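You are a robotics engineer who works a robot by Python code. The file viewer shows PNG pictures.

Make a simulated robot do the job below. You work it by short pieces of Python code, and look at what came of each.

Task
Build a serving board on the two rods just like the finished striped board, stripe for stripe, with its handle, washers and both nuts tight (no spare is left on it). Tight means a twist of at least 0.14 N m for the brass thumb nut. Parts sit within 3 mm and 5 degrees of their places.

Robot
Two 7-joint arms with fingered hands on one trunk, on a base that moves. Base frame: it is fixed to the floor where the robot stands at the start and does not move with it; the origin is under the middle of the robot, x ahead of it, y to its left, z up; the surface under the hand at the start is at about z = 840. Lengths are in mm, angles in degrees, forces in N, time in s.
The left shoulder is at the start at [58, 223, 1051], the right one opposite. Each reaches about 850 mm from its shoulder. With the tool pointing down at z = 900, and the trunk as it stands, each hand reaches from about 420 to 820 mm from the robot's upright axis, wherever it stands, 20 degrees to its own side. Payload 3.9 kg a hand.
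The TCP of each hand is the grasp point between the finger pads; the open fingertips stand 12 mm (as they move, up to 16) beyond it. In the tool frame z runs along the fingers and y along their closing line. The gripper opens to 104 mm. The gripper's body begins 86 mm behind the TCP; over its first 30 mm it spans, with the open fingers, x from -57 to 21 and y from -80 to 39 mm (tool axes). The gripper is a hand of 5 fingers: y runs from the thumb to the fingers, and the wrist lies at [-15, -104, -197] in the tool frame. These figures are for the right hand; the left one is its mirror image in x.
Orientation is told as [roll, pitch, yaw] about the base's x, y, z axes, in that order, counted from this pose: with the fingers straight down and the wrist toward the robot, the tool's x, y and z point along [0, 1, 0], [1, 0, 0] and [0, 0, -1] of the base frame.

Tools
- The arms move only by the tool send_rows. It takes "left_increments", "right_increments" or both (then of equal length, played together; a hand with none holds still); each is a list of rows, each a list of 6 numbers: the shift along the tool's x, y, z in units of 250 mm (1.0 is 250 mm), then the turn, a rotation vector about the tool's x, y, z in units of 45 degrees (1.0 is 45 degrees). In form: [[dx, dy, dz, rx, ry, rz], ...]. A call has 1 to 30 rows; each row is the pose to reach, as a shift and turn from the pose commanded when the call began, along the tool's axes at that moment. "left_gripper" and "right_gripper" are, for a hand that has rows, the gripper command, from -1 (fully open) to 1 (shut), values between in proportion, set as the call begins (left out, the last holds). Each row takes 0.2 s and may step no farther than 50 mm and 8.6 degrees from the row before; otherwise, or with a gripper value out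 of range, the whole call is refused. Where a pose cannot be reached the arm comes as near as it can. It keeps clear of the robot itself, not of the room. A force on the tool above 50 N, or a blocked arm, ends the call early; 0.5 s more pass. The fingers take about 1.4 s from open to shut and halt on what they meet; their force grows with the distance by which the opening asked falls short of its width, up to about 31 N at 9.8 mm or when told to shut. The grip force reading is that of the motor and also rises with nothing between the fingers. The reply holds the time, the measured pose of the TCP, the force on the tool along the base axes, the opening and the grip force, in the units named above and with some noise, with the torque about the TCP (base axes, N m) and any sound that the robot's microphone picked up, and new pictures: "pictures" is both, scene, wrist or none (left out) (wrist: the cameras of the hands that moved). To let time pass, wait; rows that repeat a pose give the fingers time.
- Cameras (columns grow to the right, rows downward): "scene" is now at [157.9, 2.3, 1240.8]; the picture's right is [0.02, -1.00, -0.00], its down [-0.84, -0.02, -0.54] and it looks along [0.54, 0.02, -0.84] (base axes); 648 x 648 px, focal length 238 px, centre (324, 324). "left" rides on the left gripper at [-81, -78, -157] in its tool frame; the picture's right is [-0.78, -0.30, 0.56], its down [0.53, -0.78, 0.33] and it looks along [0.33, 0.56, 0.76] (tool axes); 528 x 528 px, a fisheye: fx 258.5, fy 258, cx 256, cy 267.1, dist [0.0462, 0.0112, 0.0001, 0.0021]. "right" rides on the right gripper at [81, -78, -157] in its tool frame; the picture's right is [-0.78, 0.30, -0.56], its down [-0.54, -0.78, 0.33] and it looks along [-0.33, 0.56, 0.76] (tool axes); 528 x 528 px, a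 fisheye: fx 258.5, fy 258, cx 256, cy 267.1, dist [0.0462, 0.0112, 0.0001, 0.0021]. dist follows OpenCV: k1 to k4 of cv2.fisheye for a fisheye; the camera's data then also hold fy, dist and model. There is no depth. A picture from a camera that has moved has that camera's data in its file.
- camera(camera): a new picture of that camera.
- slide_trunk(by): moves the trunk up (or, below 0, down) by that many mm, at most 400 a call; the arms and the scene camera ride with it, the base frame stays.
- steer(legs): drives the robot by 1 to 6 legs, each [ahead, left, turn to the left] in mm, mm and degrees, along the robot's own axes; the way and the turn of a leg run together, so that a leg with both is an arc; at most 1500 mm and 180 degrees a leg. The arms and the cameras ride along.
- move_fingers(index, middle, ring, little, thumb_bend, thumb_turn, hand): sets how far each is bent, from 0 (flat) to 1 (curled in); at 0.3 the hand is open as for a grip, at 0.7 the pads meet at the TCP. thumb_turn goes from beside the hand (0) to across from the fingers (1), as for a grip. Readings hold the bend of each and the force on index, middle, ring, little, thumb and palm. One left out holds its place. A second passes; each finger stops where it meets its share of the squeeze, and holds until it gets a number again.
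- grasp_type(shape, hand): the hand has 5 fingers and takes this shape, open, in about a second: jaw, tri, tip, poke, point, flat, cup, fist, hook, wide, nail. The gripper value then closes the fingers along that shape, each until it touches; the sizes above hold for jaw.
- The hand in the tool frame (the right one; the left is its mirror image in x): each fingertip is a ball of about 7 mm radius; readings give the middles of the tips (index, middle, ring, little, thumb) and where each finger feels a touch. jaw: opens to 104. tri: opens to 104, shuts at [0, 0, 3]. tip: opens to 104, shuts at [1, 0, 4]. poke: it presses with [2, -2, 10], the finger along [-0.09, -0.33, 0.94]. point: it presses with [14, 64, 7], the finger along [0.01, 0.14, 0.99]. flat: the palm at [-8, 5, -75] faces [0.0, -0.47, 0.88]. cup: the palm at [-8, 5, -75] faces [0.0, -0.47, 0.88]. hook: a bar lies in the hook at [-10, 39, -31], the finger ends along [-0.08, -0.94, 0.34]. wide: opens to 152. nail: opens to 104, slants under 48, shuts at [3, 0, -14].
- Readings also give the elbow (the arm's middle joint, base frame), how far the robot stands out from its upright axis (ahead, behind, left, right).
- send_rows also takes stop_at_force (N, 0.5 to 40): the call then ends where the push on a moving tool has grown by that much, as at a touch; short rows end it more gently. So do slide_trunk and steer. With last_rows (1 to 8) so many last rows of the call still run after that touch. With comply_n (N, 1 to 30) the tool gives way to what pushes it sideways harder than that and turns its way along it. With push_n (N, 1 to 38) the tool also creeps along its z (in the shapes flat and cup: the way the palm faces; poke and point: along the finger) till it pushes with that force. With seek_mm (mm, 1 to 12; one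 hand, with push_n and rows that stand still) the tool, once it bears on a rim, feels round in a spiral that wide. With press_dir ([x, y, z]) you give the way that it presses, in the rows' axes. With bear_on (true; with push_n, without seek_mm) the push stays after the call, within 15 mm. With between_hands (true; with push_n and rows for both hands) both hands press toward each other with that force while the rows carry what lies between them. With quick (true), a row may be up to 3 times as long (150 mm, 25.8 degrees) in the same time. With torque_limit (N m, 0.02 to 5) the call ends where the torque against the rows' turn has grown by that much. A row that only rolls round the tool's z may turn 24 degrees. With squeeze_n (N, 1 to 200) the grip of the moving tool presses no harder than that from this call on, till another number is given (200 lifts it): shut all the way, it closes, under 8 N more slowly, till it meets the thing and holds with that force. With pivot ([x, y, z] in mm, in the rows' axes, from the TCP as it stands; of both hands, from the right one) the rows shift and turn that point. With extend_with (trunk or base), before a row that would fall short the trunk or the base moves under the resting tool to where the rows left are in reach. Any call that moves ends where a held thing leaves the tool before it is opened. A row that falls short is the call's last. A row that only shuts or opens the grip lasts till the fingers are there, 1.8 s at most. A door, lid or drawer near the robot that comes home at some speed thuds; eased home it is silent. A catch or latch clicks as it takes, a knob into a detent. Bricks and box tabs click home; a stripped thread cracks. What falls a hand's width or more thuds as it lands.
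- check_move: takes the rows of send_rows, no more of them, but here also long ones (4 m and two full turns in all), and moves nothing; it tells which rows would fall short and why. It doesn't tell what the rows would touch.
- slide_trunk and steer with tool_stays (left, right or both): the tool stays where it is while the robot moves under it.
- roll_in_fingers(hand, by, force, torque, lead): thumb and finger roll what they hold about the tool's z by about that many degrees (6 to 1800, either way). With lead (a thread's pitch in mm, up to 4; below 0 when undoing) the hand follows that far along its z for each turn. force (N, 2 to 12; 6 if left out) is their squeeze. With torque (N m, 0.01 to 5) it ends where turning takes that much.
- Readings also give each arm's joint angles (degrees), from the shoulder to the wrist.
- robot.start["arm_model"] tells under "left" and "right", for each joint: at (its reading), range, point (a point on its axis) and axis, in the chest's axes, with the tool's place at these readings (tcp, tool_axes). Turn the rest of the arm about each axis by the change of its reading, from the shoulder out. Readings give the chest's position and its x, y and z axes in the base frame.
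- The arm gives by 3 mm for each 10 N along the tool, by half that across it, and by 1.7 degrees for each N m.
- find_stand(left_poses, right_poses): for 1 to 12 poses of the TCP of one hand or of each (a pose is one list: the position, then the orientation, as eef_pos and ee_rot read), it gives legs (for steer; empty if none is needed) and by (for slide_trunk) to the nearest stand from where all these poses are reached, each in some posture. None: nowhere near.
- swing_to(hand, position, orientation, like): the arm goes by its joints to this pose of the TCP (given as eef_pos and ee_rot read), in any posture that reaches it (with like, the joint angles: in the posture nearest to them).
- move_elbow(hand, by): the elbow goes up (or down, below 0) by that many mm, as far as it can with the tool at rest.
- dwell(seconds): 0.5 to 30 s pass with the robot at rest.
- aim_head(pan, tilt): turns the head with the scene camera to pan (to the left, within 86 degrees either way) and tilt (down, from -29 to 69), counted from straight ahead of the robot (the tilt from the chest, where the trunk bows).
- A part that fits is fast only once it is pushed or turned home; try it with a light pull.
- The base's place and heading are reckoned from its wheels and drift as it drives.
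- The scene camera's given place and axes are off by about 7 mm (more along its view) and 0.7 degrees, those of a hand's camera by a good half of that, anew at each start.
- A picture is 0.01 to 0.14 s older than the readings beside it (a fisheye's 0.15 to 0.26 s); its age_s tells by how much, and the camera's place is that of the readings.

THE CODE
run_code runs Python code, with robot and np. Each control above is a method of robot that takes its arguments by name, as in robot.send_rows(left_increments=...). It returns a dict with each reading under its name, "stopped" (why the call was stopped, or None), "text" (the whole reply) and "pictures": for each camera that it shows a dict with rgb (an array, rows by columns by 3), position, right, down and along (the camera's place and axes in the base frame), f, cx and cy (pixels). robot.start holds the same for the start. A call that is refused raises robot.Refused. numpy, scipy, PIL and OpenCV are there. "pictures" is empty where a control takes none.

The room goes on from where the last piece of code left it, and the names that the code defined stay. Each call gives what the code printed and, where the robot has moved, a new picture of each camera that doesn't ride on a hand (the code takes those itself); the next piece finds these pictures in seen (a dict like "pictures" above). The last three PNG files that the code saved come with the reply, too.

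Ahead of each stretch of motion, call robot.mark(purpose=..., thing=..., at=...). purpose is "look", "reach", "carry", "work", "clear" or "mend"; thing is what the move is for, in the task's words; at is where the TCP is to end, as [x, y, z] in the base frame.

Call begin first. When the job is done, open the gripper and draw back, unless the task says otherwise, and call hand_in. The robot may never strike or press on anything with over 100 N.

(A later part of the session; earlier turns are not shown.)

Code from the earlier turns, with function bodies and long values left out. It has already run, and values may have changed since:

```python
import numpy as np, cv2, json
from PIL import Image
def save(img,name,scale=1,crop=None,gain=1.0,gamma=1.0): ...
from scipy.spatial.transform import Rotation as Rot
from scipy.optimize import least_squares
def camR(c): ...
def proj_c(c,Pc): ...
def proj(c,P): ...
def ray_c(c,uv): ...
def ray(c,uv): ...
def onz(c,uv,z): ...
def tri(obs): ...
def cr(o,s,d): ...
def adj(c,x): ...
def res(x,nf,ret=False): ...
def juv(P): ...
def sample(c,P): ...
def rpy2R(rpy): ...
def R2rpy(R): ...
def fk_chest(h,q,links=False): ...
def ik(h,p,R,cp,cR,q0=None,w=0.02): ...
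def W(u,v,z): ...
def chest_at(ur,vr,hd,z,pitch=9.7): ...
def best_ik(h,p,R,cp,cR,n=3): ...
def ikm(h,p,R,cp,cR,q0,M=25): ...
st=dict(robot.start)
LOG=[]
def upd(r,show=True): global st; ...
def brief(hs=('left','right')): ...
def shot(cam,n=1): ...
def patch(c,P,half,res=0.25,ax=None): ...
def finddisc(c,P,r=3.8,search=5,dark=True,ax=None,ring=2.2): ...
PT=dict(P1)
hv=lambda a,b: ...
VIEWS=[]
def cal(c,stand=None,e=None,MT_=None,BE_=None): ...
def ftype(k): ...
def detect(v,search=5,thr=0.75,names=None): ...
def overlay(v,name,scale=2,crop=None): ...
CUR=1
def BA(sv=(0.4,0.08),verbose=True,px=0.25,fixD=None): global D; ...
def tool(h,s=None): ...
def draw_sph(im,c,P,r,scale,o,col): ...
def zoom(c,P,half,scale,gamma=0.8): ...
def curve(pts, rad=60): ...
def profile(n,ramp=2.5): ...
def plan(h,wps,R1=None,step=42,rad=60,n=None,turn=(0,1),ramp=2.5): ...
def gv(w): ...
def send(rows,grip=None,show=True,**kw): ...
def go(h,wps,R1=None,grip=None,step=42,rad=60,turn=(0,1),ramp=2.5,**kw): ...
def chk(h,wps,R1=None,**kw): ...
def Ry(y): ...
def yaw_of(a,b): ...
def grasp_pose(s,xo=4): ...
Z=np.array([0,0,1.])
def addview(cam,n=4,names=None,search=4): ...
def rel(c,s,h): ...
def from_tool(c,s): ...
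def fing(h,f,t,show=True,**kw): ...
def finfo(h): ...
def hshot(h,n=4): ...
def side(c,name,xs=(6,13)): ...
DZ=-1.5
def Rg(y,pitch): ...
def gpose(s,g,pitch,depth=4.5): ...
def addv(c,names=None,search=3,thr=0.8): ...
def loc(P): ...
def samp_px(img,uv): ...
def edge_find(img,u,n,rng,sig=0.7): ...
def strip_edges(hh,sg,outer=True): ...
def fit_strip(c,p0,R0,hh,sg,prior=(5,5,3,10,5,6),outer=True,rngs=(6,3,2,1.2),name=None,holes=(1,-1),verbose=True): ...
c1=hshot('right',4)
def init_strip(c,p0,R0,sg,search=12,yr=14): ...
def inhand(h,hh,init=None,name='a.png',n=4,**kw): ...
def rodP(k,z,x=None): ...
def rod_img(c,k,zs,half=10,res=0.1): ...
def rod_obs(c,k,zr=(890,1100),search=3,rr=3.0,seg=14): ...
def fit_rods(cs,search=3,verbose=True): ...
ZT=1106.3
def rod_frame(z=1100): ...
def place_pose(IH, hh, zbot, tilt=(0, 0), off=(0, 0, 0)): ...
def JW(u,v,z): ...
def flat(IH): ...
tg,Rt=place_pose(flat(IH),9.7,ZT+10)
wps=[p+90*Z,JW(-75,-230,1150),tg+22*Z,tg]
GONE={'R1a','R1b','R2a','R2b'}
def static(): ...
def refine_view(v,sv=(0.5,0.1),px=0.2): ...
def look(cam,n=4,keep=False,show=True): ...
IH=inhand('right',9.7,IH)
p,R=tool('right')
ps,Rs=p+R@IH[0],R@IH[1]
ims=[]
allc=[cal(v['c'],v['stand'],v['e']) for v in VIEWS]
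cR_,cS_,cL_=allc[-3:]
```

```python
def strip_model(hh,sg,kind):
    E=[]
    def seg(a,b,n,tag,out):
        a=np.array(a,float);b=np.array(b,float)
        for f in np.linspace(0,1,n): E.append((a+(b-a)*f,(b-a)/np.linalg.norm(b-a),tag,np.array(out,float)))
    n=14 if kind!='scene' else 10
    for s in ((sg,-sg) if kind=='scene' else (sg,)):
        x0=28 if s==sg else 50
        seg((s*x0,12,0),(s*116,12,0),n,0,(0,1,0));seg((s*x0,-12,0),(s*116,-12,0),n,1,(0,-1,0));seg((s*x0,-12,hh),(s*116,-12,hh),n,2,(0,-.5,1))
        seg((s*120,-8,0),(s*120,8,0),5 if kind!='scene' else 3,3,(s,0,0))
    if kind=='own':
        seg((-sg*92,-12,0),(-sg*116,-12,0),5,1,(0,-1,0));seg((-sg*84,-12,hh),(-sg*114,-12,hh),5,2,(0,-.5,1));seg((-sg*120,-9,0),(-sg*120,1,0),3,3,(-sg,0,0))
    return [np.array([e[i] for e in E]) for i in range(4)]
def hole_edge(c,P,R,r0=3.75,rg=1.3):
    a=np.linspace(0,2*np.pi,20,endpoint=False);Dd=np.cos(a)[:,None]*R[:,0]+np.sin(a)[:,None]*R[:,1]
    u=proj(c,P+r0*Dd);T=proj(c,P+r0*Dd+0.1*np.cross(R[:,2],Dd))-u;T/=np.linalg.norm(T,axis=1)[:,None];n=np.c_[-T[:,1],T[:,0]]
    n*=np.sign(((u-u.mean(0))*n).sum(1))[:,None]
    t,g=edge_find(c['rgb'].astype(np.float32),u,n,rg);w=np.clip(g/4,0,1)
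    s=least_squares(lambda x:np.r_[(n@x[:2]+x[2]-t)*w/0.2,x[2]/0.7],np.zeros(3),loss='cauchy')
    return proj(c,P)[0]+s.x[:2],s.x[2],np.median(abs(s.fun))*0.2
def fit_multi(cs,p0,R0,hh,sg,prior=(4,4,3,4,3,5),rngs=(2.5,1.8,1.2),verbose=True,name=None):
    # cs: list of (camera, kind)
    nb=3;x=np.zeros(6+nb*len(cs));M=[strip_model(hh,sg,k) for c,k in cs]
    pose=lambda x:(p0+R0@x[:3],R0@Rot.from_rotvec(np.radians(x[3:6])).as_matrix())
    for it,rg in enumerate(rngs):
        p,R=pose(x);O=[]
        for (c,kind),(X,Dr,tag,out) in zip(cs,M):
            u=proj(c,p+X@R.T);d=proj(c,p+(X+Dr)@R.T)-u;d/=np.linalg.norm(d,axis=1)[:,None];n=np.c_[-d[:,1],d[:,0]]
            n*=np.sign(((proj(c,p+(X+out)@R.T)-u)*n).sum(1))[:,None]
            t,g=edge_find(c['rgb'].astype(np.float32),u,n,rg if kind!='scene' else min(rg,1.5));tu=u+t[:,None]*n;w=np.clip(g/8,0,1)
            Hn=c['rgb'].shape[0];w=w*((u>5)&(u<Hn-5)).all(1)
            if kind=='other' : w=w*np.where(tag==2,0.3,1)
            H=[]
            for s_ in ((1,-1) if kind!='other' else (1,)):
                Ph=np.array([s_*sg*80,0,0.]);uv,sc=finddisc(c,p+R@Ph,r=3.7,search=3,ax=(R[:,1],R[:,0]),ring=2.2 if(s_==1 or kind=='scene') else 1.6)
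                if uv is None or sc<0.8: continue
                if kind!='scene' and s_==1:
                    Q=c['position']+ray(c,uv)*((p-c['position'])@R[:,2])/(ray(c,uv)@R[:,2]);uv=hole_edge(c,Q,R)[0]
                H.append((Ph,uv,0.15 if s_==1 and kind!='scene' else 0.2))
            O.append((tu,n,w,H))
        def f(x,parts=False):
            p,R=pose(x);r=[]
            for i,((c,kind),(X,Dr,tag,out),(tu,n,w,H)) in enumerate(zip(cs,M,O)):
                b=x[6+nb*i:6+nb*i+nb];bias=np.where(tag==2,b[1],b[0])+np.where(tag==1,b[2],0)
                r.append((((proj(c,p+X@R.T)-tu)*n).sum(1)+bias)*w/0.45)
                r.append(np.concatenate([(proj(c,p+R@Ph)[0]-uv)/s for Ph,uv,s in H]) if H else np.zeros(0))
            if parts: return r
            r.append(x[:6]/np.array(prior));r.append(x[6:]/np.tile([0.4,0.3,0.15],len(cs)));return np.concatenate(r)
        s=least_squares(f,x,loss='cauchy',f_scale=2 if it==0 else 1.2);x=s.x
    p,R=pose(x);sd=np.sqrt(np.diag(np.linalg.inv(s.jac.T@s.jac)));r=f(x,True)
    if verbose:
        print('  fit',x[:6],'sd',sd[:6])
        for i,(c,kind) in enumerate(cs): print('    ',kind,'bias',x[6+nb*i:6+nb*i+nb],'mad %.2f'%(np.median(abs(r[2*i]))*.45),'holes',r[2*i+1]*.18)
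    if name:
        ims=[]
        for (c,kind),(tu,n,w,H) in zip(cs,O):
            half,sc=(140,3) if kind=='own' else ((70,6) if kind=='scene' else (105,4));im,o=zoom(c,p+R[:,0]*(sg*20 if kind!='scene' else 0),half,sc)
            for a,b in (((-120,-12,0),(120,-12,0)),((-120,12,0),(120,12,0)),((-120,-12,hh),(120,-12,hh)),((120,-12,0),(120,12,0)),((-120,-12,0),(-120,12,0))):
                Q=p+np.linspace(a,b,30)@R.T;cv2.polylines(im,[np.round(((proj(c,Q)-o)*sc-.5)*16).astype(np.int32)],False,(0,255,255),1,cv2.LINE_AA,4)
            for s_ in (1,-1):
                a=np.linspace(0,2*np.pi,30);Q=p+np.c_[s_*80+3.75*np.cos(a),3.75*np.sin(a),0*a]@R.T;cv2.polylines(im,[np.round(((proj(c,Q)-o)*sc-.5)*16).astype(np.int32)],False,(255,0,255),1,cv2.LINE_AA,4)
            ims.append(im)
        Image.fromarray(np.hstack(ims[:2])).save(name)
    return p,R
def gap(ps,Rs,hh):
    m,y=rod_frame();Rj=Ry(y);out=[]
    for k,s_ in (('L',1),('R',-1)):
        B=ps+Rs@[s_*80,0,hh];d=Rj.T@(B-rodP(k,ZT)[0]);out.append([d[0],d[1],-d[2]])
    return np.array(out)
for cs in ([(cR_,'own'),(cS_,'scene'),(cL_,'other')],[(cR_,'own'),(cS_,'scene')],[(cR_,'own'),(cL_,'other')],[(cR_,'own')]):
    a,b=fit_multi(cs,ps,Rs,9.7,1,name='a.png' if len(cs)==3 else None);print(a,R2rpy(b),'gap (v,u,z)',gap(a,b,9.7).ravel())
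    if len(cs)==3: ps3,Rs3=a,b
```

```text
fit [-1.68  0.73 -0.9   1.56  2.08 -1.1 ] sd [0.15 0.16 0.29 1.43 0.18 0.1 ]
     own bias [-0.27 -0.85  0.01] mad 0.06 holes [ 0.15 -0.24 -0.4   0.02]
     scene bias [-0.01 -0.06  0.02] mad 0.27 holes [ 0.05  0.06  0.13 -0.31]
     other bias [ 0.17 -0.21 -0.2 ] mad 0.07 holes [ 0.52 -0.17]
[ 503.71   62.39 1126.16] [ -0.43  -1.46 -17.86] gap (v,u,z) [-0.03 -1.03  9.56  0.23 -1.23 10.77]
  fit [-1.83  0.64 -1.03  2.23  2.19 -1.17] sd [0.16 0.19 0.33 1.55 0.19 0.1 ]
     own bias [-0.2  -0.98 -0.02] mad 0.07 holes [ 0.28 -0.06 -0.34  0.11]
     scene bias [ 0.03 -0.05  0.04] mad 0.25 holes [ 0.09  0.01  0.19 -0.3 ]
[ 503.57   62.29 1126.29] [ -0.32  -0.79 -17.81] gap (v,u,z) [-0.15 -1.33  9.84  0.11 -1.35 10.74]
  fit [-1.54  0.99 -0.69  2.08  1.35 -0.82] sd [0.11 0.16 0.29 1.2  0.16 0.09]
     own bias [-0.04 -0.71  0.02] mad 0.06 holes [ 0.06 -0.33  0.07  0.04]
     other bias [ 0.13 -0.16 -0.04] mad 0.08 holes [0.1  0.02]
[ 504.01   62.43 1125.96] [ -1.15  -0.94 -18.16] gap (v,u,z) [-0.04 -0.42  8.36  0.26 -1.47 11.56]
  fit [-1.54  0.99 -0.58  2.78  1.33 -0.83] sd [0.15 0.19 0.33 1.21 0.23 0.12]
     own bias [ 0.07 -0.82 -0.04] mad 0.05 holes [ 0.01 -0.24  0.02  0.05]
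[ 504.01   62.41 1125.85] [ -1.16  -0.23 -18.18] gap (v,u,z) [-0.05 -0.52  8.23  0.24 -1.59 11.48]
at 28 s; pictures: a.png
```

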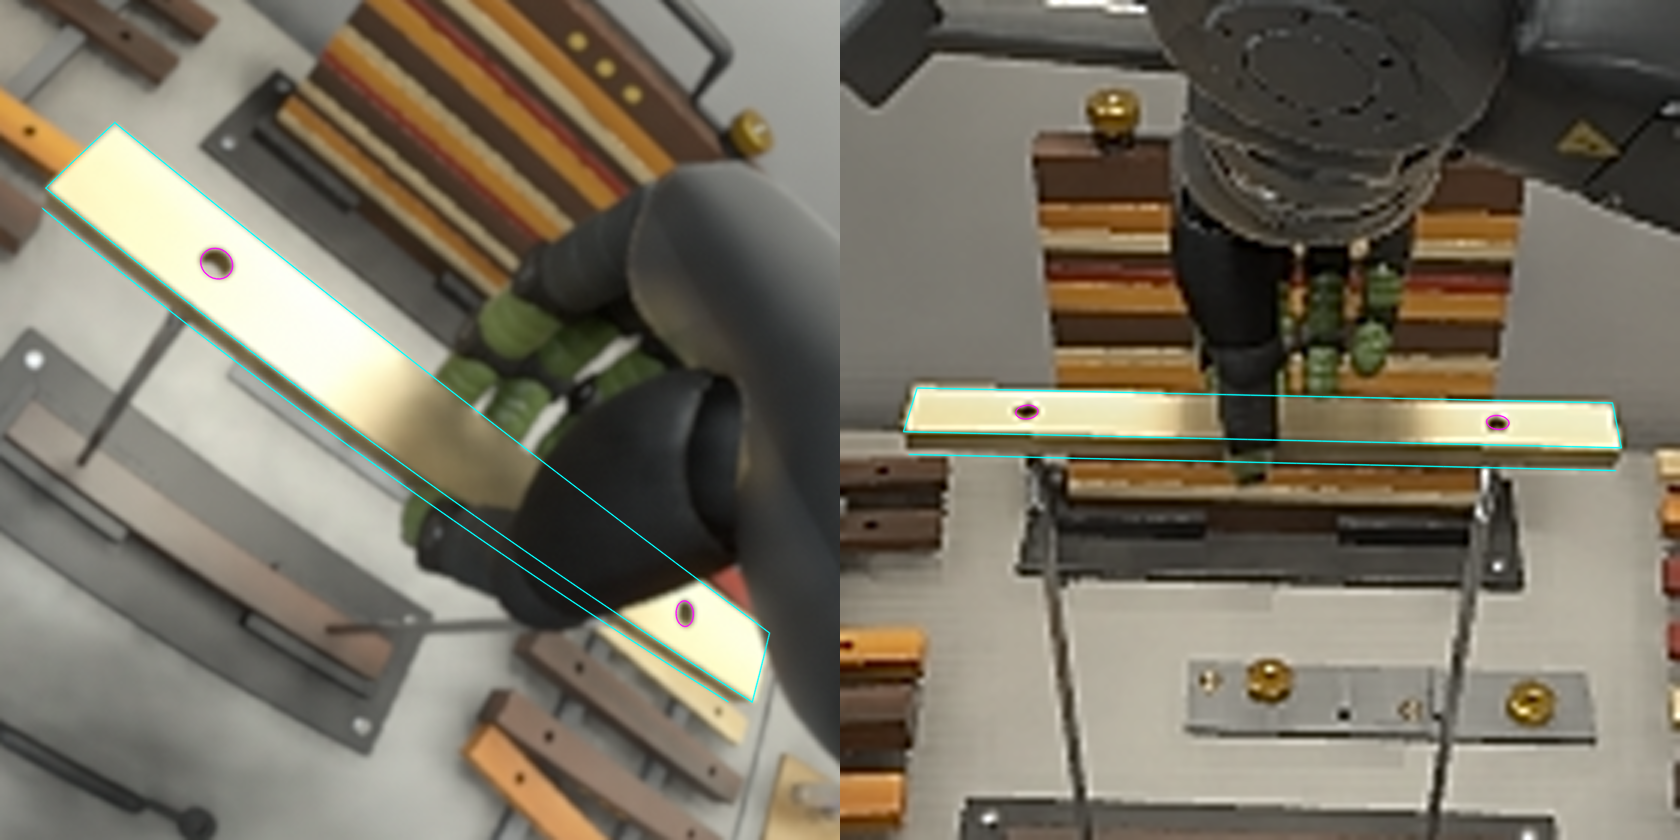

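```python
def corr(h,ps,Rs,hh,zbot,level=0.7):
    # tool pose that moves the seen strip so its bottom is centred on the rods at height zbot
    p,R=tool(h);m,y=rod_frame(min(zbot,1106));Rj=Ry(y)
    rv=Rot.from_matrix(Rj.T@Rs).as_rotvec();Rt=Rj@Rot.from_rotvec(rv*[1-level*.5,1-level,0]).as_matrix()
    dR=Rt@Rs.T;pb=ps+Rs[:,2]*hh
    return np.r_[m[:2],zbot]+dR@(p-pb),dR@R
p1,R1_=corr('right',ps3,Rs3,9.7,ZT+4);print(p1,R2rpy(R1_))
r=go('right',[p1,p1-20*Z],R1_,step=5,rad=1,turn=(0,.22),ramp=1,stop_at_force=2.5);finfo('right')
def see(h,hh,IH,other=False,name='a.png',keep=False,verbose=False):
    sg=1 if h=='right' else -1;p,R=tool(h);cs=[(look(h,keep=keep,show=verbose),'own'),(look('scene',keep=keep,show=verbose),'scene')]
    if other: cs.append((look('left' if h=='right' else 'right',show=verbose),'other'))
    p0,R0=p+R@IH[0],R@IH[1]
    try: p0,R0,sc=init_strip(cs[0][0],p0,R0,sg,search=6,yr=8)
    except Exception as e: print('no init',e)
    ps,Rs=fit_multi(cs,p0,R0,hh,sg,name=name,verbose=verbose)
    IH=(R.T@(ps-p),R.T@Rs);print('  strip',ps,R2rpy(Rs),'gap(v,u,z) L,R',gap(ps,Rs,hh).ravel(),'\n  in hand',IH[0],np.degrees(Rot.from_matrix(IH[1]).as_rotvec()))
    return ps,Rs,IH
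ps,Rs,IH=see('right',9.7,IH,True)
```

```text
[ 504.59   68.4  1117.59] [  0.15   0.27 -11.73]
t 29.6 stopped: None chest [22.9, 213.6, 1207.0]
  right [506.2, 67.4, 1097.6] [0.3, 0.3, -11.8] F [-0.6, 0.4, 0.0] T [0.02, 0.0, 0.01] w 20.2 g 10.2 q [91.1, 18.4, -73.9, 102.6, -122.4, 95.8, -107.9]
  >> ["right joints allow a turn about the tool's z of: [120.0, -50.0]"]
  bend [0.62, 0.63, 0.64, 0.67, 0.63, 1.0] ff [5.9, 2.4, 1.2, 0.1, 9.4, 0.1] 
  tips [[6.1, 18.2, 4.2], [-11.7, 17.3, 3.2], [-27.0, 14.5, -0.5], [-43.3, 14.4, -12.3], [-0.3, -16.8, 2.7]] 
  touch [[7.2, 13.0, 3.8], [-10.8, 11.6, 2.5], [-26.3, 9.9, -0.2], None, [0.0, -11.4, 2.6]] jaw
  strip [ 504.42   61.94 1101.3 ] [  0.35  -0.72 -17.62] gap(v,u,z) L,R [ -0.11  -0.7  -14.21   0.15  -0.17 -15.19] 
  in hand [-5.69 -0.64 -3.73] [-1.05  0.03  5.81]
at 30 s; pictures: scene, a.png
```

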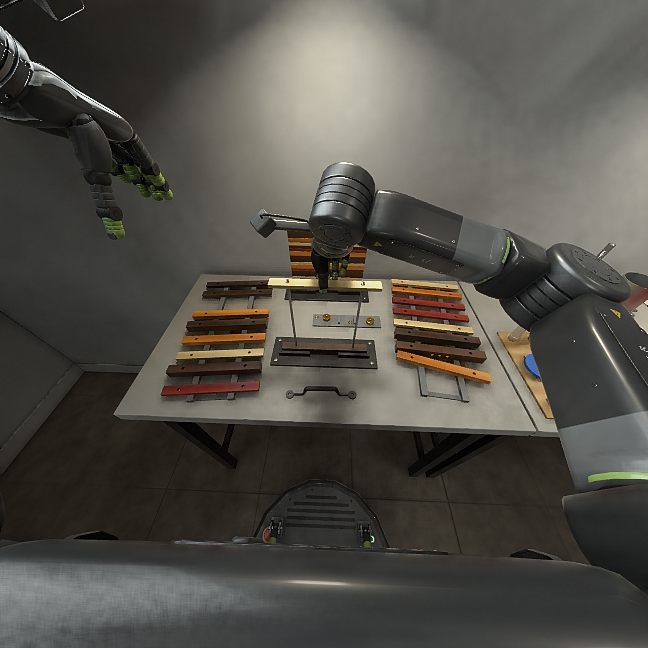

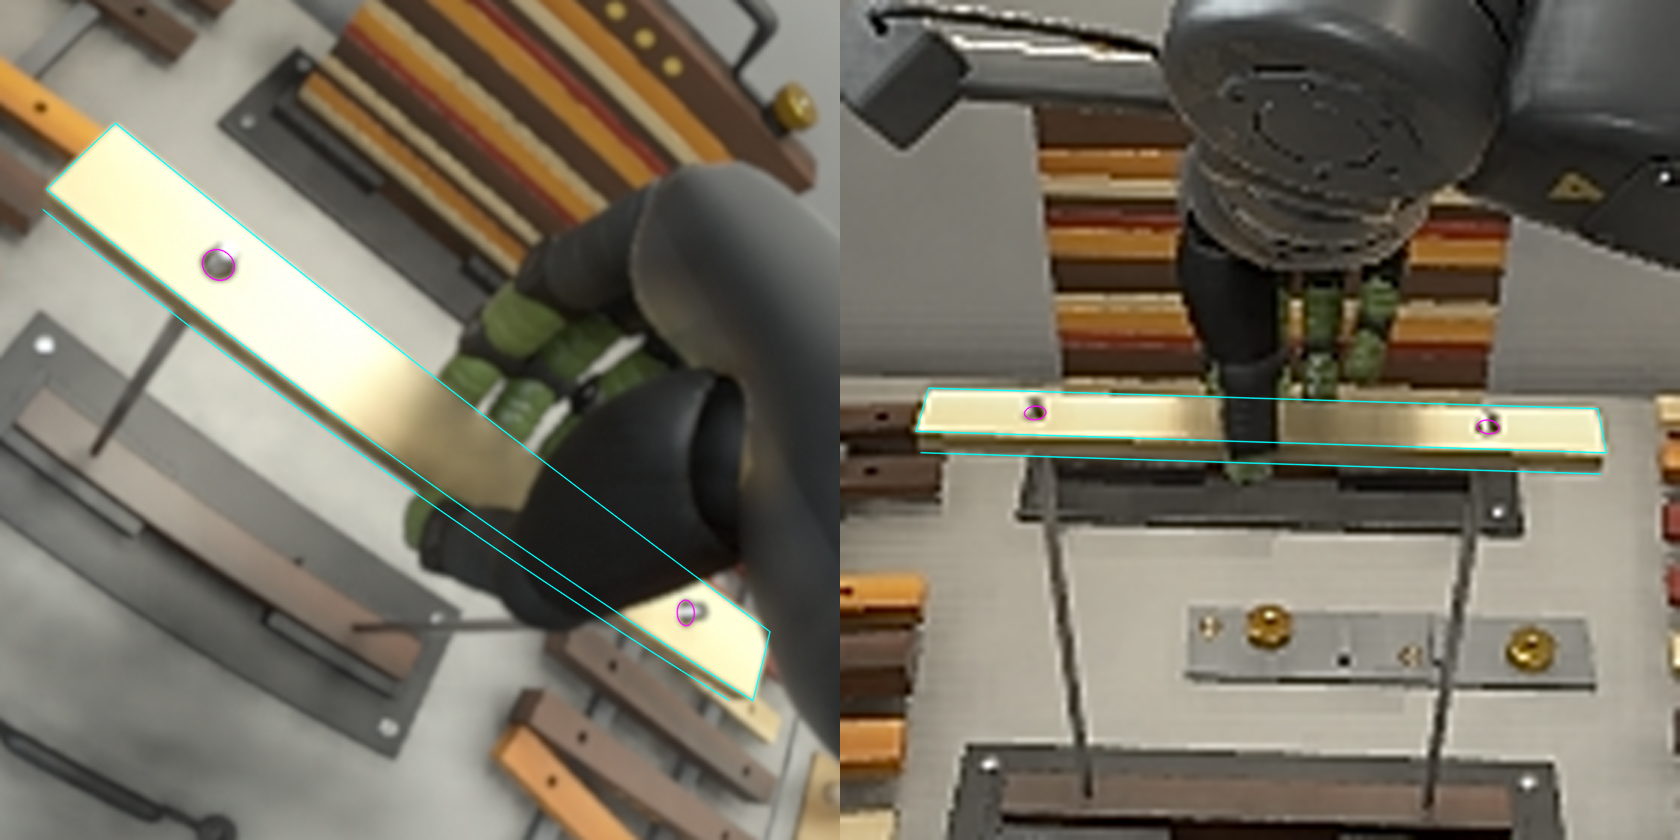

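```python
STACK=876.3
p,R=tool('right');zb=(ps+Rs[:,2]*9.7)[2];dz=zb-STACK;print(dz)
r=go('right',[p-(dz-8)*Z],step=22);finfo('right')
if not r['stopped'] and abs(st['right_wrist_force'][2])<4:
    p,R=tool('right');r=go('right',[p-12*Z],step=4,ramp=1,stop_at_force=2.5);finfo('right')
ps,Rs,IH=see('right',9.7,IH,False,verbose=True,keep=True)
```

```text
215.30111681130938
t 32.4 stopped: None chest [24.6, 214.1, 1207.5]
  right [505.1, 67.8, 888.9] [0.2, 0.4, -11.8] F [-0.3, -0.6, 0.0] T [0.03, 0.03, 0.0] w 18.8 g 9.8 q [72.4, 20.1, -89.2, 101.0, -144.2, 79.3, -100.4]
  >> ["right joints allow a turn about the tool's z of: [150.0, -50.0]"]
  bend [0.62, 0.62, 0.64, 0.67, 0.63, 1.0] ff [6.1, 1.9, 1.3, 0.1, 9.1, 0.0] 
  tips [[6.1, 18.2, 4.2], [-11.8, 17.5, 3.9], [-27.0, 14.5, -0.5], [-43.3, 14.4, -12.3], [-0.3, -16.8, 2.7]] 
  touch [[6.8, 13.8, 4.8], [-10.1, 10.9, 4.0], [-26.7, 10.8, -0.1], None, [0.1, -11.3, 3.1]] jaw
t 33.8 stopped: stopped in row 4 (right hand): the force on the tool changed by as much as was asked; the commanded pose now lies on the row's line, as far along as the tool got chest [24.4, 214.0, 1207.4]
  right [504.4, 65.5, 881.5] [0.2, 0.4, -11.8] F [0.1, 0.5, -0.1] T [0.02, -0.03, 0.01] w 19.5 g 9.9 q [71.8, 19.9, -89.7, 100.4, -145.0, 78.5, -100.2]
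  >> ["right joints allow a turn about the tool's z of: [140.0, -50.0]", "stopped in row 4 (right hand): the force on the tool changed by as much as was asked; the commanded pose now lies on the row's line, as far along as the tool got"]
  bend [0.62, 0.63, 0.65, 0.67, 0.63, 1.0] ff [5.5, 3.1, 1.4, 0.1, 9.1, 0.0] 
  tips [[4.9, 17.0, 4.3], [-11.8, 17.5, 3.9], [-27.0, 14.5, -0.5], [-43.3, 14.4, -12.3], [-0.3, -16.8, 2.7]] 
  touch [[5.8, 12.1, 4.6], [-10.5, 11.1, 4.1], [-27.8, 10.0, -0.3], None, [-0.1, -11.2, 3.2]] jaw
   right 13 rms 0.19 [-0.8  -1.05 -1.01 -0.   -0.2  -0.13]
   scene 28 rms 0.11 [ 0.08  0.03  0.09  0.   -0.   -0.01]
  fit [ 0.11  0.21  0.24 -0.79 -0.34  0.39] sd [0.32 0.44 0.73 1.63 0.36 0.17]
     own bias [ 0.   -0.1  -0.03] mad 0.03 holes []
     scene bias [-0.06 -1.63  0.12] mad 0.17 holes [ 0.02  0.03  0.07 -0.2 ]
  strip [503.93  61.22 884.98] [ -0.09  -1.43 -18.01] gap(v,u,z) L,R [  -1.02   -0.28 -231.14   -0.76   -0.86 -230.88] 
  in hand [-4.27  0.39 -3.5 ] [-1.83 -0.35  6.2 ]
at 34 s; pictures: scene, a.png
```

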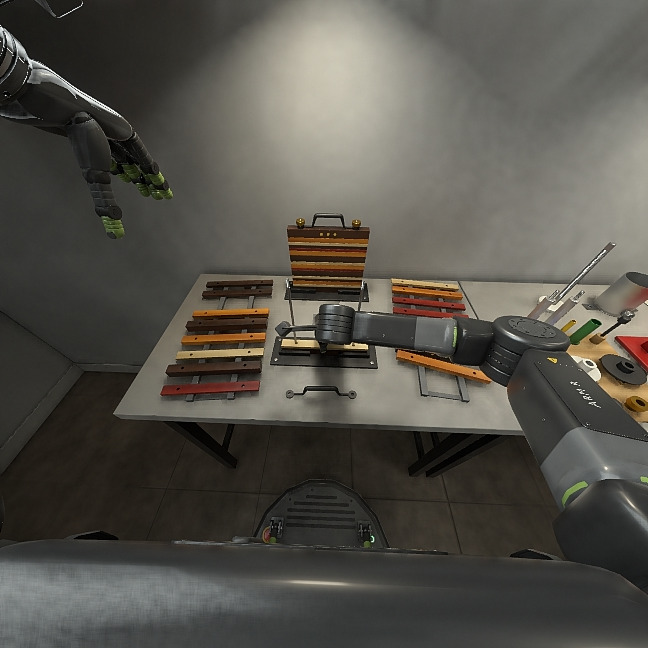

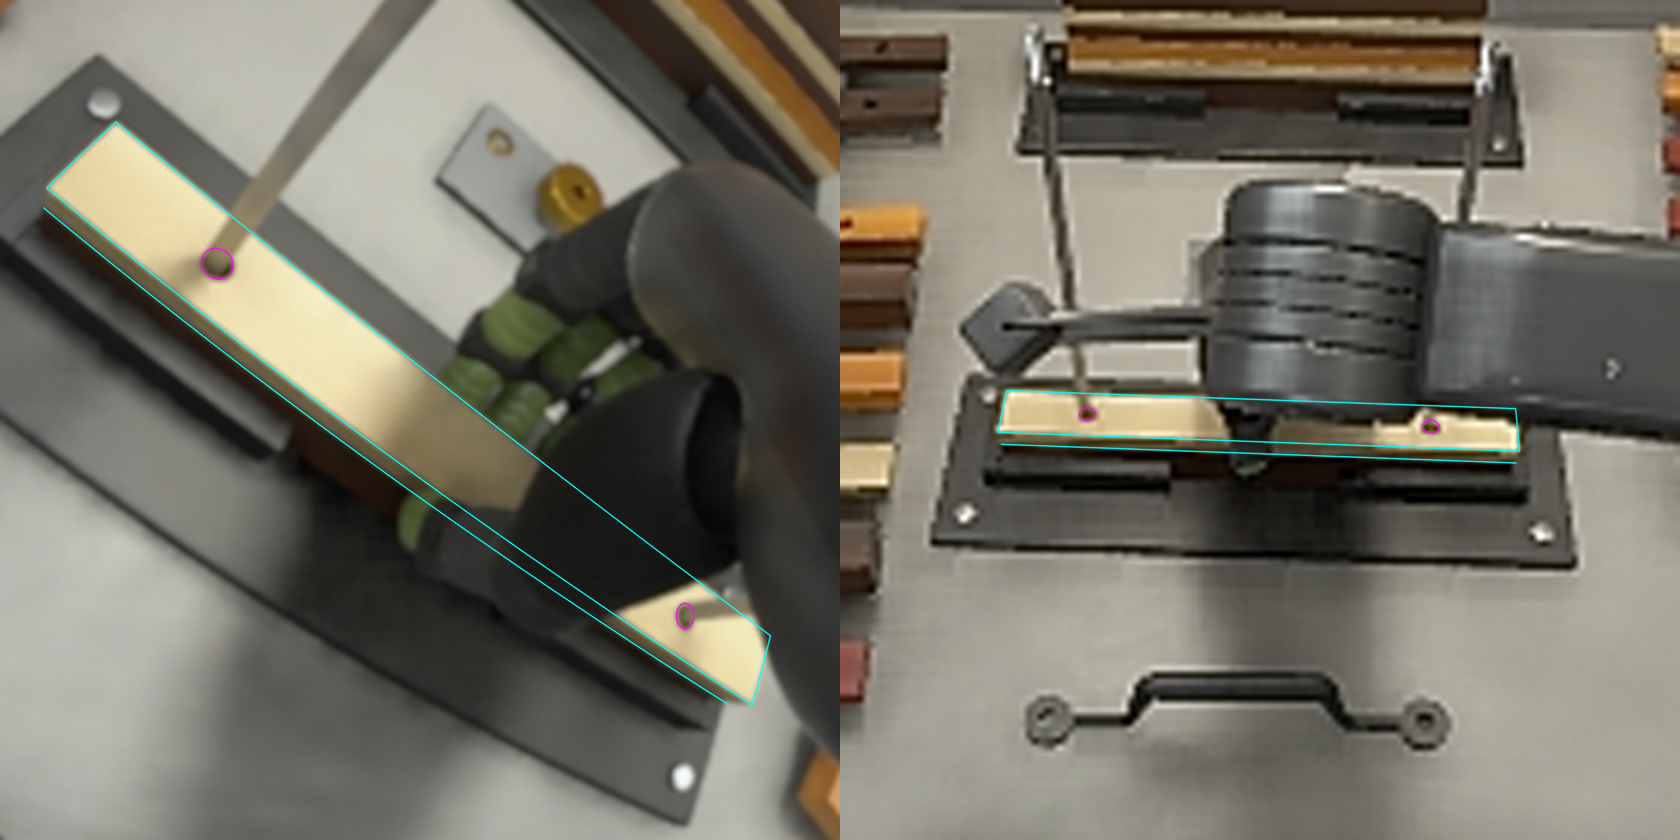

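```python
STACK=885.3
c=look('scene',6)
zt=PT['R2a'][2];Q=[]
for uv0 in ((413,358),(472,372)):
    uv,sc=finddisc(c,onz(c,uv0,zt),search=8);Q.append(onz(c,uv,zt));print(sc,Q[-1])
print(np.linalg.norm(Q[0]-Q[1]),yaw_of(*Q),(Q[0]+Q[1])/2)
m2=(Q[0]+Q[1])/2;m3=(PT['R3a']+PT['R3b'])/2;print('centre dist to R3',Ry(-24.5).T@(m3-m2))
im,o=zoom(c,m2,70,7)
for q in Q: draw_sph(im,c,q,3.7,7,o,(255,0,255))
Image.fromarray(im).save('a.png')
cc=cal(c1,CUR);uv,sc=finddisc(cc,Q[0],search=6);print(onz(cc,uv,zt),sc)
for k in ('R3a','R3b','R4a','R4b'):
    uv,sc=finddisc(c,PT[k],search=6);print(k,None if uv is None else onz(c,uv,PT[k][2])-PT[k])
```

```text
scene 28 rms 0.10 [ 0.08  0.03  0.09  0.   -0.   -0.01]
0.93833756 [ 409.04 -162.54  868.59]
0.946284 [ 319.88 -295.17  868.59]
159.81395850495107 -33.91226356191914 [ 364.46 -228.85  868.59]
centre dist to R3 [  1.26  44.03 -11.1 ]
[ 409.73 -161.59  868.59] 0.9764077
R3a [-5.22 -2.29  0.  ]
R3b [-5.14 -0.89  0.  ]
R4a None
R4b [-5.35 -0.39  0.  ]
at 34 s; pictures: a.png
```

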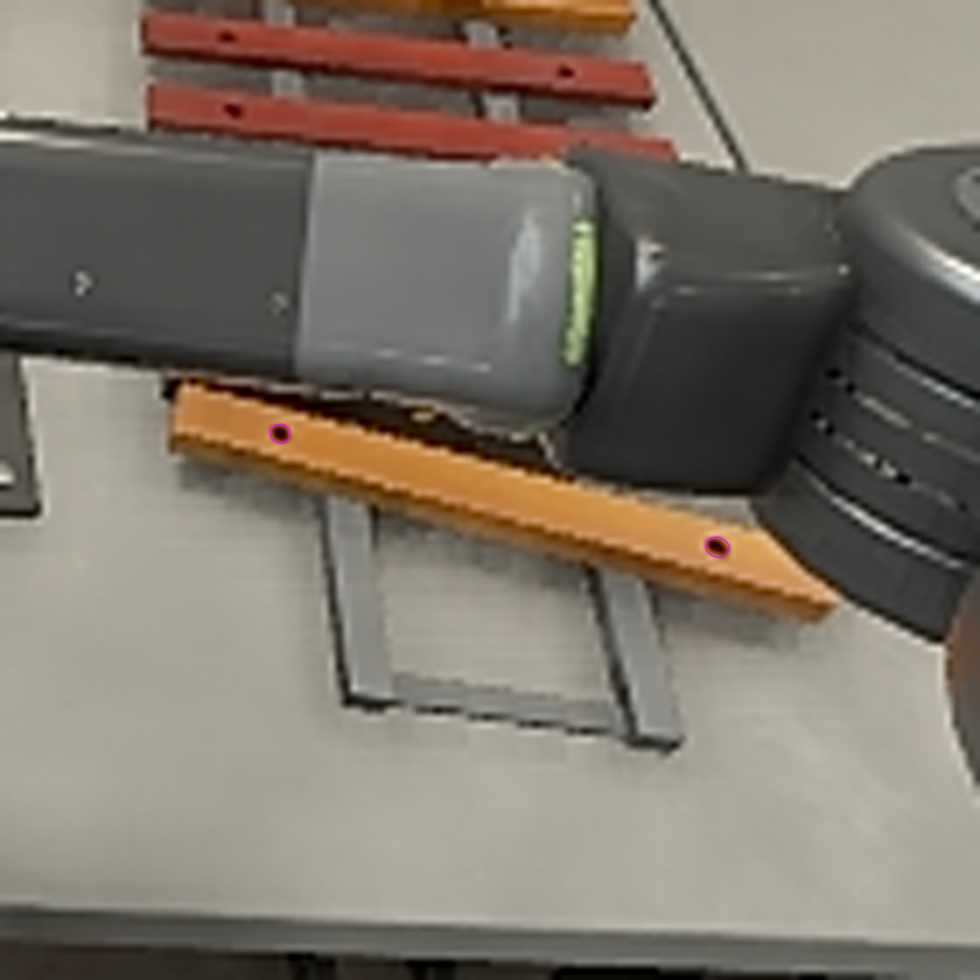

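```python
PT['R2a_']=Q[0]+[.4,.5,0];PT['R2b_']=Q[1]+[.4,.5,0];Q2=(PT.pop('R2a_'),PT.pop('R2b_'))
m2=(Q2[0]+Q2[1])/2;Rt=Ry(-31)
tg=m2+[0,0,DZ+3]-Rt@[-3,25.5,11]
p,R=tool('right')
wps=[p+40*Z,JW(-100,-5,950),JW(-100,-200,950),tg+45*Z,tg]
print(tg,chk('right',wps,Rt,turn=(.3,.85))[:100])
robot.mark(purpose='reach',thing='orange strip (stripe 2)',at=tg.tolist())
rows=plan('right',wps,Rt,step=38,rad=[25,60,70,35],turn=(.3,.85))
r=send({'right':[[0]*6]+rows},{'right':gv(34)});finfo('right')
c=look('right');uv,sc=finddisc(c,Q2[0],search=5);print(onz(c,uv,zt)-Q2[0],sc)
save(c['rgb'],'b.png',3,(30,130,400,450))
```

```text
[ 344.55 -212.65  881.09] every row is in reach
right fingertips at the last pose, as now bent (base frame): [[364.0, -215.0, 
t 39.2 stopped: None chest [22.0, 214.1, 1204.5]
  right [345.3, -209.6, 879.8] [0.2, 0.0, -30.9] F [0.0, 0.2, -0.4] T [-0.04, 0.01, 0.0] w 32.6 g 0.1 q [64.8, 71.7, -86.8, 125.1, -147.3, 66.7, -99.1]
  >> ["right joints allow a turn about the tool's z of: [300.0, -40.0]"]
  bend [0.57, 0.57, 0.57, 0.57, 0.57, 1.0] ff [0.1, 0.1, 0.0, 0.0, 0.1, 0.0] 
  tips [[6.8, 24.2, 4.0], [-10.6, 23.8, 4.1], [-27.3, 24.3, 0.5], [-42.5, 25.8, -11.5], [0.3, -24.5, 2.9]] 
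  touch None jaw
   right 9 rms 0.10 [ 1.69  0.74 -0.07  0.09  0.02 -0.03]
[-0.3  -0.52  0.  ] 0.98175496
at 39 s; pictures: scene, b.png
```

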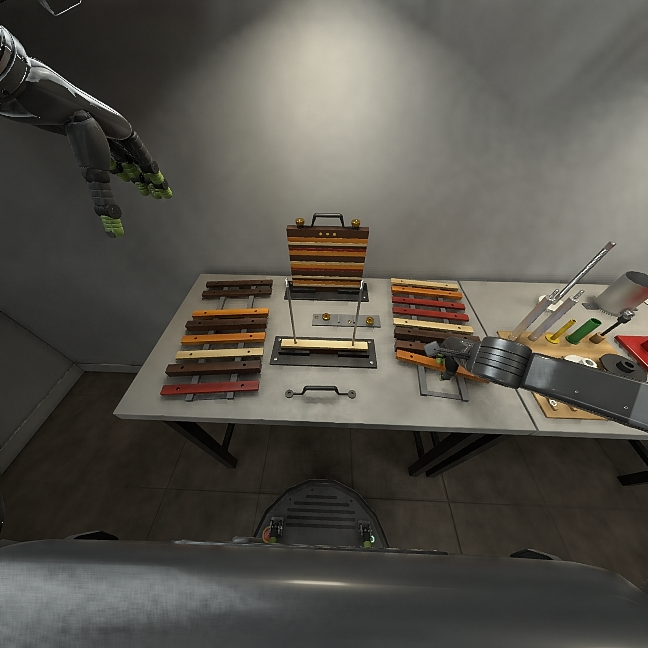

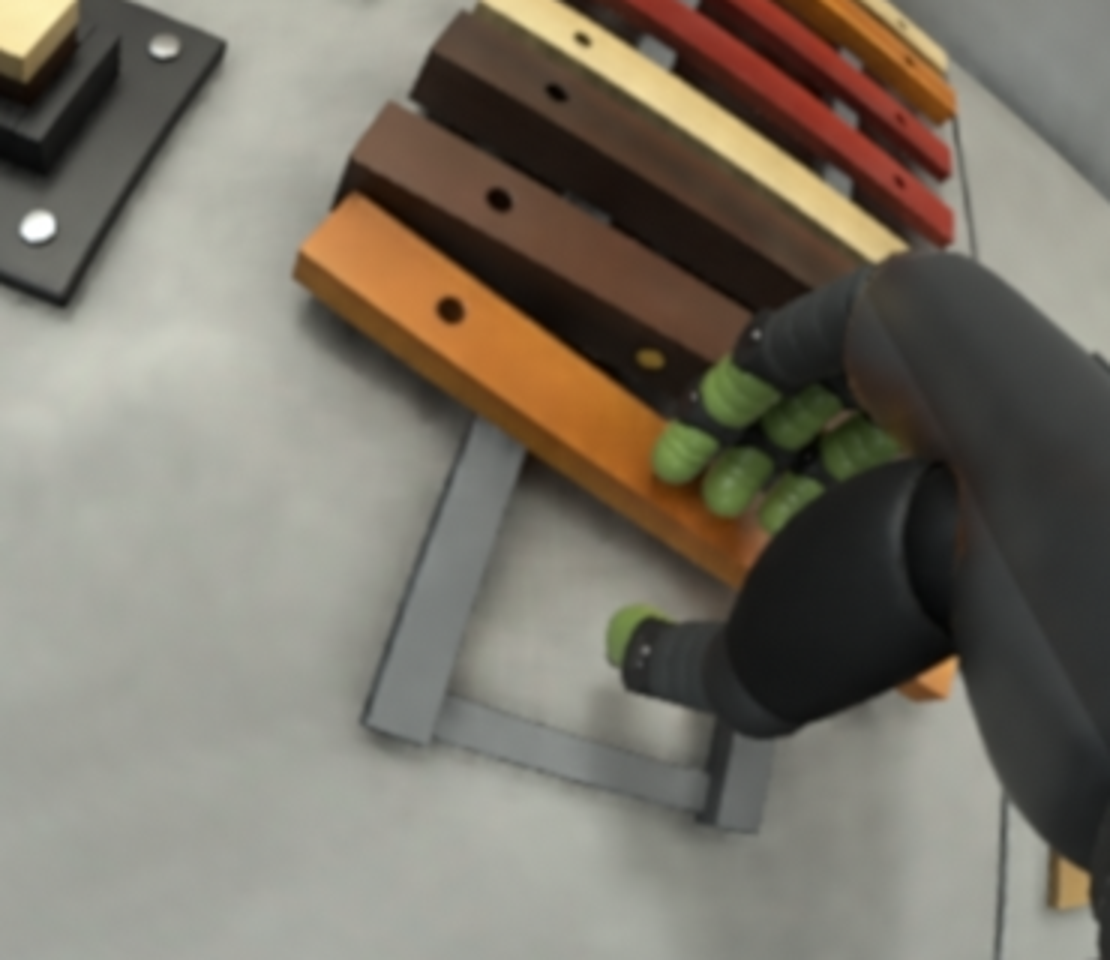

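```python
TRUE={}
def look(cam,n=4,keep=False,show=True):
    c=shot(cam,n)
    if cam!='scene': c=from_tool(c,st)
    v=dict(c=c,stand=CUR,obs={},e=np.zeros(6));detect(v,3.5,0.8,static());refine_view(v,sv=(0.9,0.1) if cam!='scene' else (0.5,0.08))
    if keep: VIEWS.append(v)
    if show: print('  ',cam,len(v['obs']),'rms %.2f'%v.get('rms',0),v['e'])
    c2=cal(c,CUR,v['e'])
    if cam!='scene':
        c0=cal(c,CUR);dR=camR(c2)@camR(c0).T;p,R=c['tool']
        TRUE[cam]=(len(LOG),c2['position']+dR@(p-c0['position']),dR@R);c2['tool']=TRUE[cam][1:]
    return c2
def tool(h,s=None):
    if s is None and h in TRUE and TRUE[h][0]==len(LOG): return TRUE[h][1].copy(),TRUE[h][2].copy()
    s=s or st
    return np.array(s[h+'_eef_pos'],float),rpy2R(s[h+'_ee_rot'])
p,R=tool('right');tg=p-24*Ry(-24.5)[:,1]
robot.mark(purpose='work',thing='orange strip (stripe 2)',at=tg.tolist())
rows=plan('right',[tg],R,n=5,ramp=1.5)
r=send({'right':[[0]*6]*3+rows},push_n=2.5);finfo('right')
c=look('right');p,R=tool('right');print(p)
p0,R0_,sc=init_strip(c,np.r_[(p+R@[-3,25,0])[:2],zt],Ry(-34),1,search=14);print(p0,R2rpy(R0_),sc,R.T@(p0-p))
save(c['rgb'],'b.png',3,(30,130,400,450))
```

```text
t 41.4 stopped: None chest [21.8, 214.3, 1204.5]
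  right [323.6, -200.6, 879.4] [0.3, -0.3, -31.0] F [0.3, -0.3, 2.6] T [-0.04, -0.11, 0.0] w 33.1 g 0.0 q [62.9, 73.9, -87.3, 129.5, -150.2, 67.7, -96.3]
  >> ["right joints allow a turn about the tool's z of: [300.0, -40.0]"]
  bend [0.57, 0.56, 0.57, 0.57, 0.57, 1.0] ff [3.1, 0.7, 0.1, 0.0, 0.0, 0.0] 
  tips [[6.8, 24.2, 4.0], [-11.4, 24.3, 4.1], [-27.3, 24.3, 0.5], [-42.5, 25.8, -11.5], [0.3, -24.5, 2.9]] 
  touch [[8.4, 24.8, 12.2], [-6.8, 22.8, 11.8], None, None, None] jaw
   right 13 rms 0.09 [-0.52 -0.39  0.4   0.06  0.02 -0.15]
[ 324.33 -200.51  879.06]
[ 344.52 -221.16  868.59] [  0.   0. -33.] 0.982264 [-7.4  27.87 10.59]
at 41 s; pictures: scene, b.png
```

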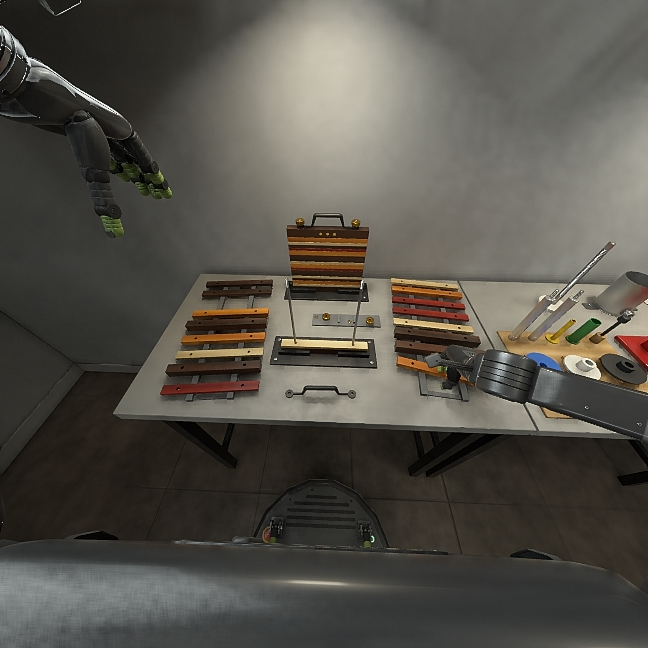

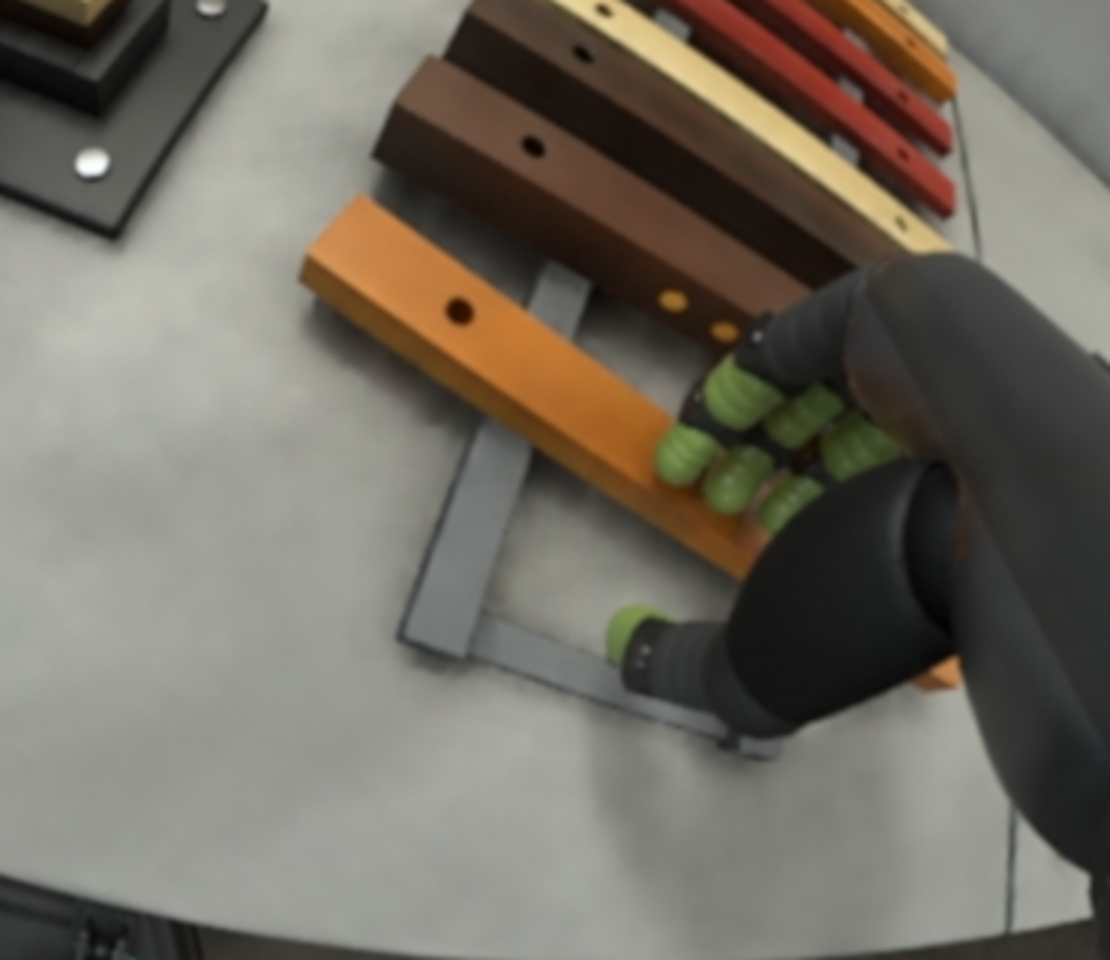

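```python
def grip_pose(h,ps,yaw,top=-3.0,dy=0,dyaw=4,xo=4.5):
    sg=1 if h=='right' else -1;R=Ry(yaw+sg*dyaw)
    return ps-R@[-sg*xo,dy,top],R
def close(h,hh,sq=10):
    r=send({h:[[0]*6]},{h:1},squeeze_n=sq);finfo(h)
    sg=1 if h=='right' else -1
    return see(h,hh,(np.array([-4.5*sg,0,-3.]),Rot.from_euler('z',4*sg,degrees=True).as_matrix()),own_only=True)
def see(h,hh,IH,other=False,name='a.png',keep=False,verbose=False,own_only=False):
    sg=1 if h=='right' else -1;cs=[(look(h,keep=keep,show=True),'own')]
    if not own_only: cs.append((look('scene',keep=keep,show=verbose),'scene'))
    if other: cs.append((look('left' if h=='right' else 'right',show=verbose),'other'))
    p,R=tool(h);p0,R0=p+R@IH[0],R@IH[1]
    try: p0,R0,sc=init_strip(cs[0][0],p0,R0,sg,search=7,yr=9)
    except Exception as e: print('no init',e)
    ps,Rs=fit_multi(cs,p0,R0,hh,sg,name=name,verbose=verbose,prior=(4,4,0.7,1.5,0.4,5) if own_only else (4,4,2,2.5,1.5,5))
    IH=(R.T@(ps-p),R.T@Rs);print('  strip',ps,R2rpy(Rs),'gap(v,u,z) L,R',gap(ps,Rs,hh).ravel(),'\n  in hand',IH[0],np.degrees(Rot.from_matrix(IH[1]).as_rotvec()))
    return ps,Rs,IH
tg,Rt=grip_pose('right',p0,-33,top=-3.5,dy=1.5);p,R=tool('right')
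up=tg.copy();up[2]=p[2]+5
robot.mark(purpose='reach',thing='orange strip (stripe 2)',at=tg.tolist())
r=go('right',[p+5*Z,up,tg],Rt,step=9,rad=[4,7],turn=(.1,.6),ramp=1.5);finfo('right')
if abs(st['right_wrist_force'][2])<2: ps,Rs,IH=close('right',15)
```

```text
t 43.2 stopped: None chest [22.1, 214.0, 1204.5]
  right [345.1, -217.5, 862.1] [-0.3, 0.3, -29.0] F [0.2, -0.4, -0.2] T [-0.01, -0.02, 0.01] w 32.9 g 0.1 q [62.5, 71.7, -87.1, 122.8, -148.8, 63.3, -101.0]
  >> ["right joints allow a turn about the tool's z of: [310.0, -40.0]"]
  bend [0.57, 0.57, 0.57, 0.57, 0.57, 1.0] ff [0.1, 0.0, 0.1, 0.0, 0.0, 0.0] 
  tips [[6.8, 24.2, 4.0], [-11.1, 23.7, 4.4], [-27.3, 24.3, 0.5], [-42.5, 25.8, -11.5], [0.3, -24.5, 2.9]] 
  touch None jaw
t 44.4 stopped: None chest [22.0, 214.0, 1204.5]
  right [344.9, -216.6, 863.9] [-0.3, 0.2, -29.0] F [-0.9, 0.5, 0.9] T [-0.06, 0.01, 0.01] w 18.5 g 9.9 q [62.6, 71.6, -87.1, 122.8, -148.8, 63.4, -100.9]
  >> ["right joints allow a turn about the tool's z of: [310.0, -40.0]"]
  bend [0.63, 0.64, 0.65, 0.68, 0.62, 1.0] ff [5.8, 1.9, 2.3, 0.1, 9.9, 0.0] 
  tips [[5.3, 16.1, 4.4], [-11.2, 15.0, 4.0], [-28.2, 12.7, 1.0], [-41.9, 12.5, -11.6], [1.5, -17.8, 3.9]] 
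  touch [[6.0, 11.6, 4.0], [-11.1, 9.2, 4.0], [-26.9, 9.2, 1.3], None, [-0.2, -13.2, 2.6]] jaw
   right 11 rms 0.15 [-1.09 -0.12  0.25 -0.04  0.03 -0.03]
  strip [ 341.37 -219.1   868.71] [  0.05  -0.87 -33.97] gap(v,u,z) L,R [-320.82  -47.38 -252.51 -314.23  -91.92 -252.66] 
  in hand [-4.62 -1.73 -5.5 ] [-1.08  0.37  4.97]
at 44 s; pictures: scene, a.png
```

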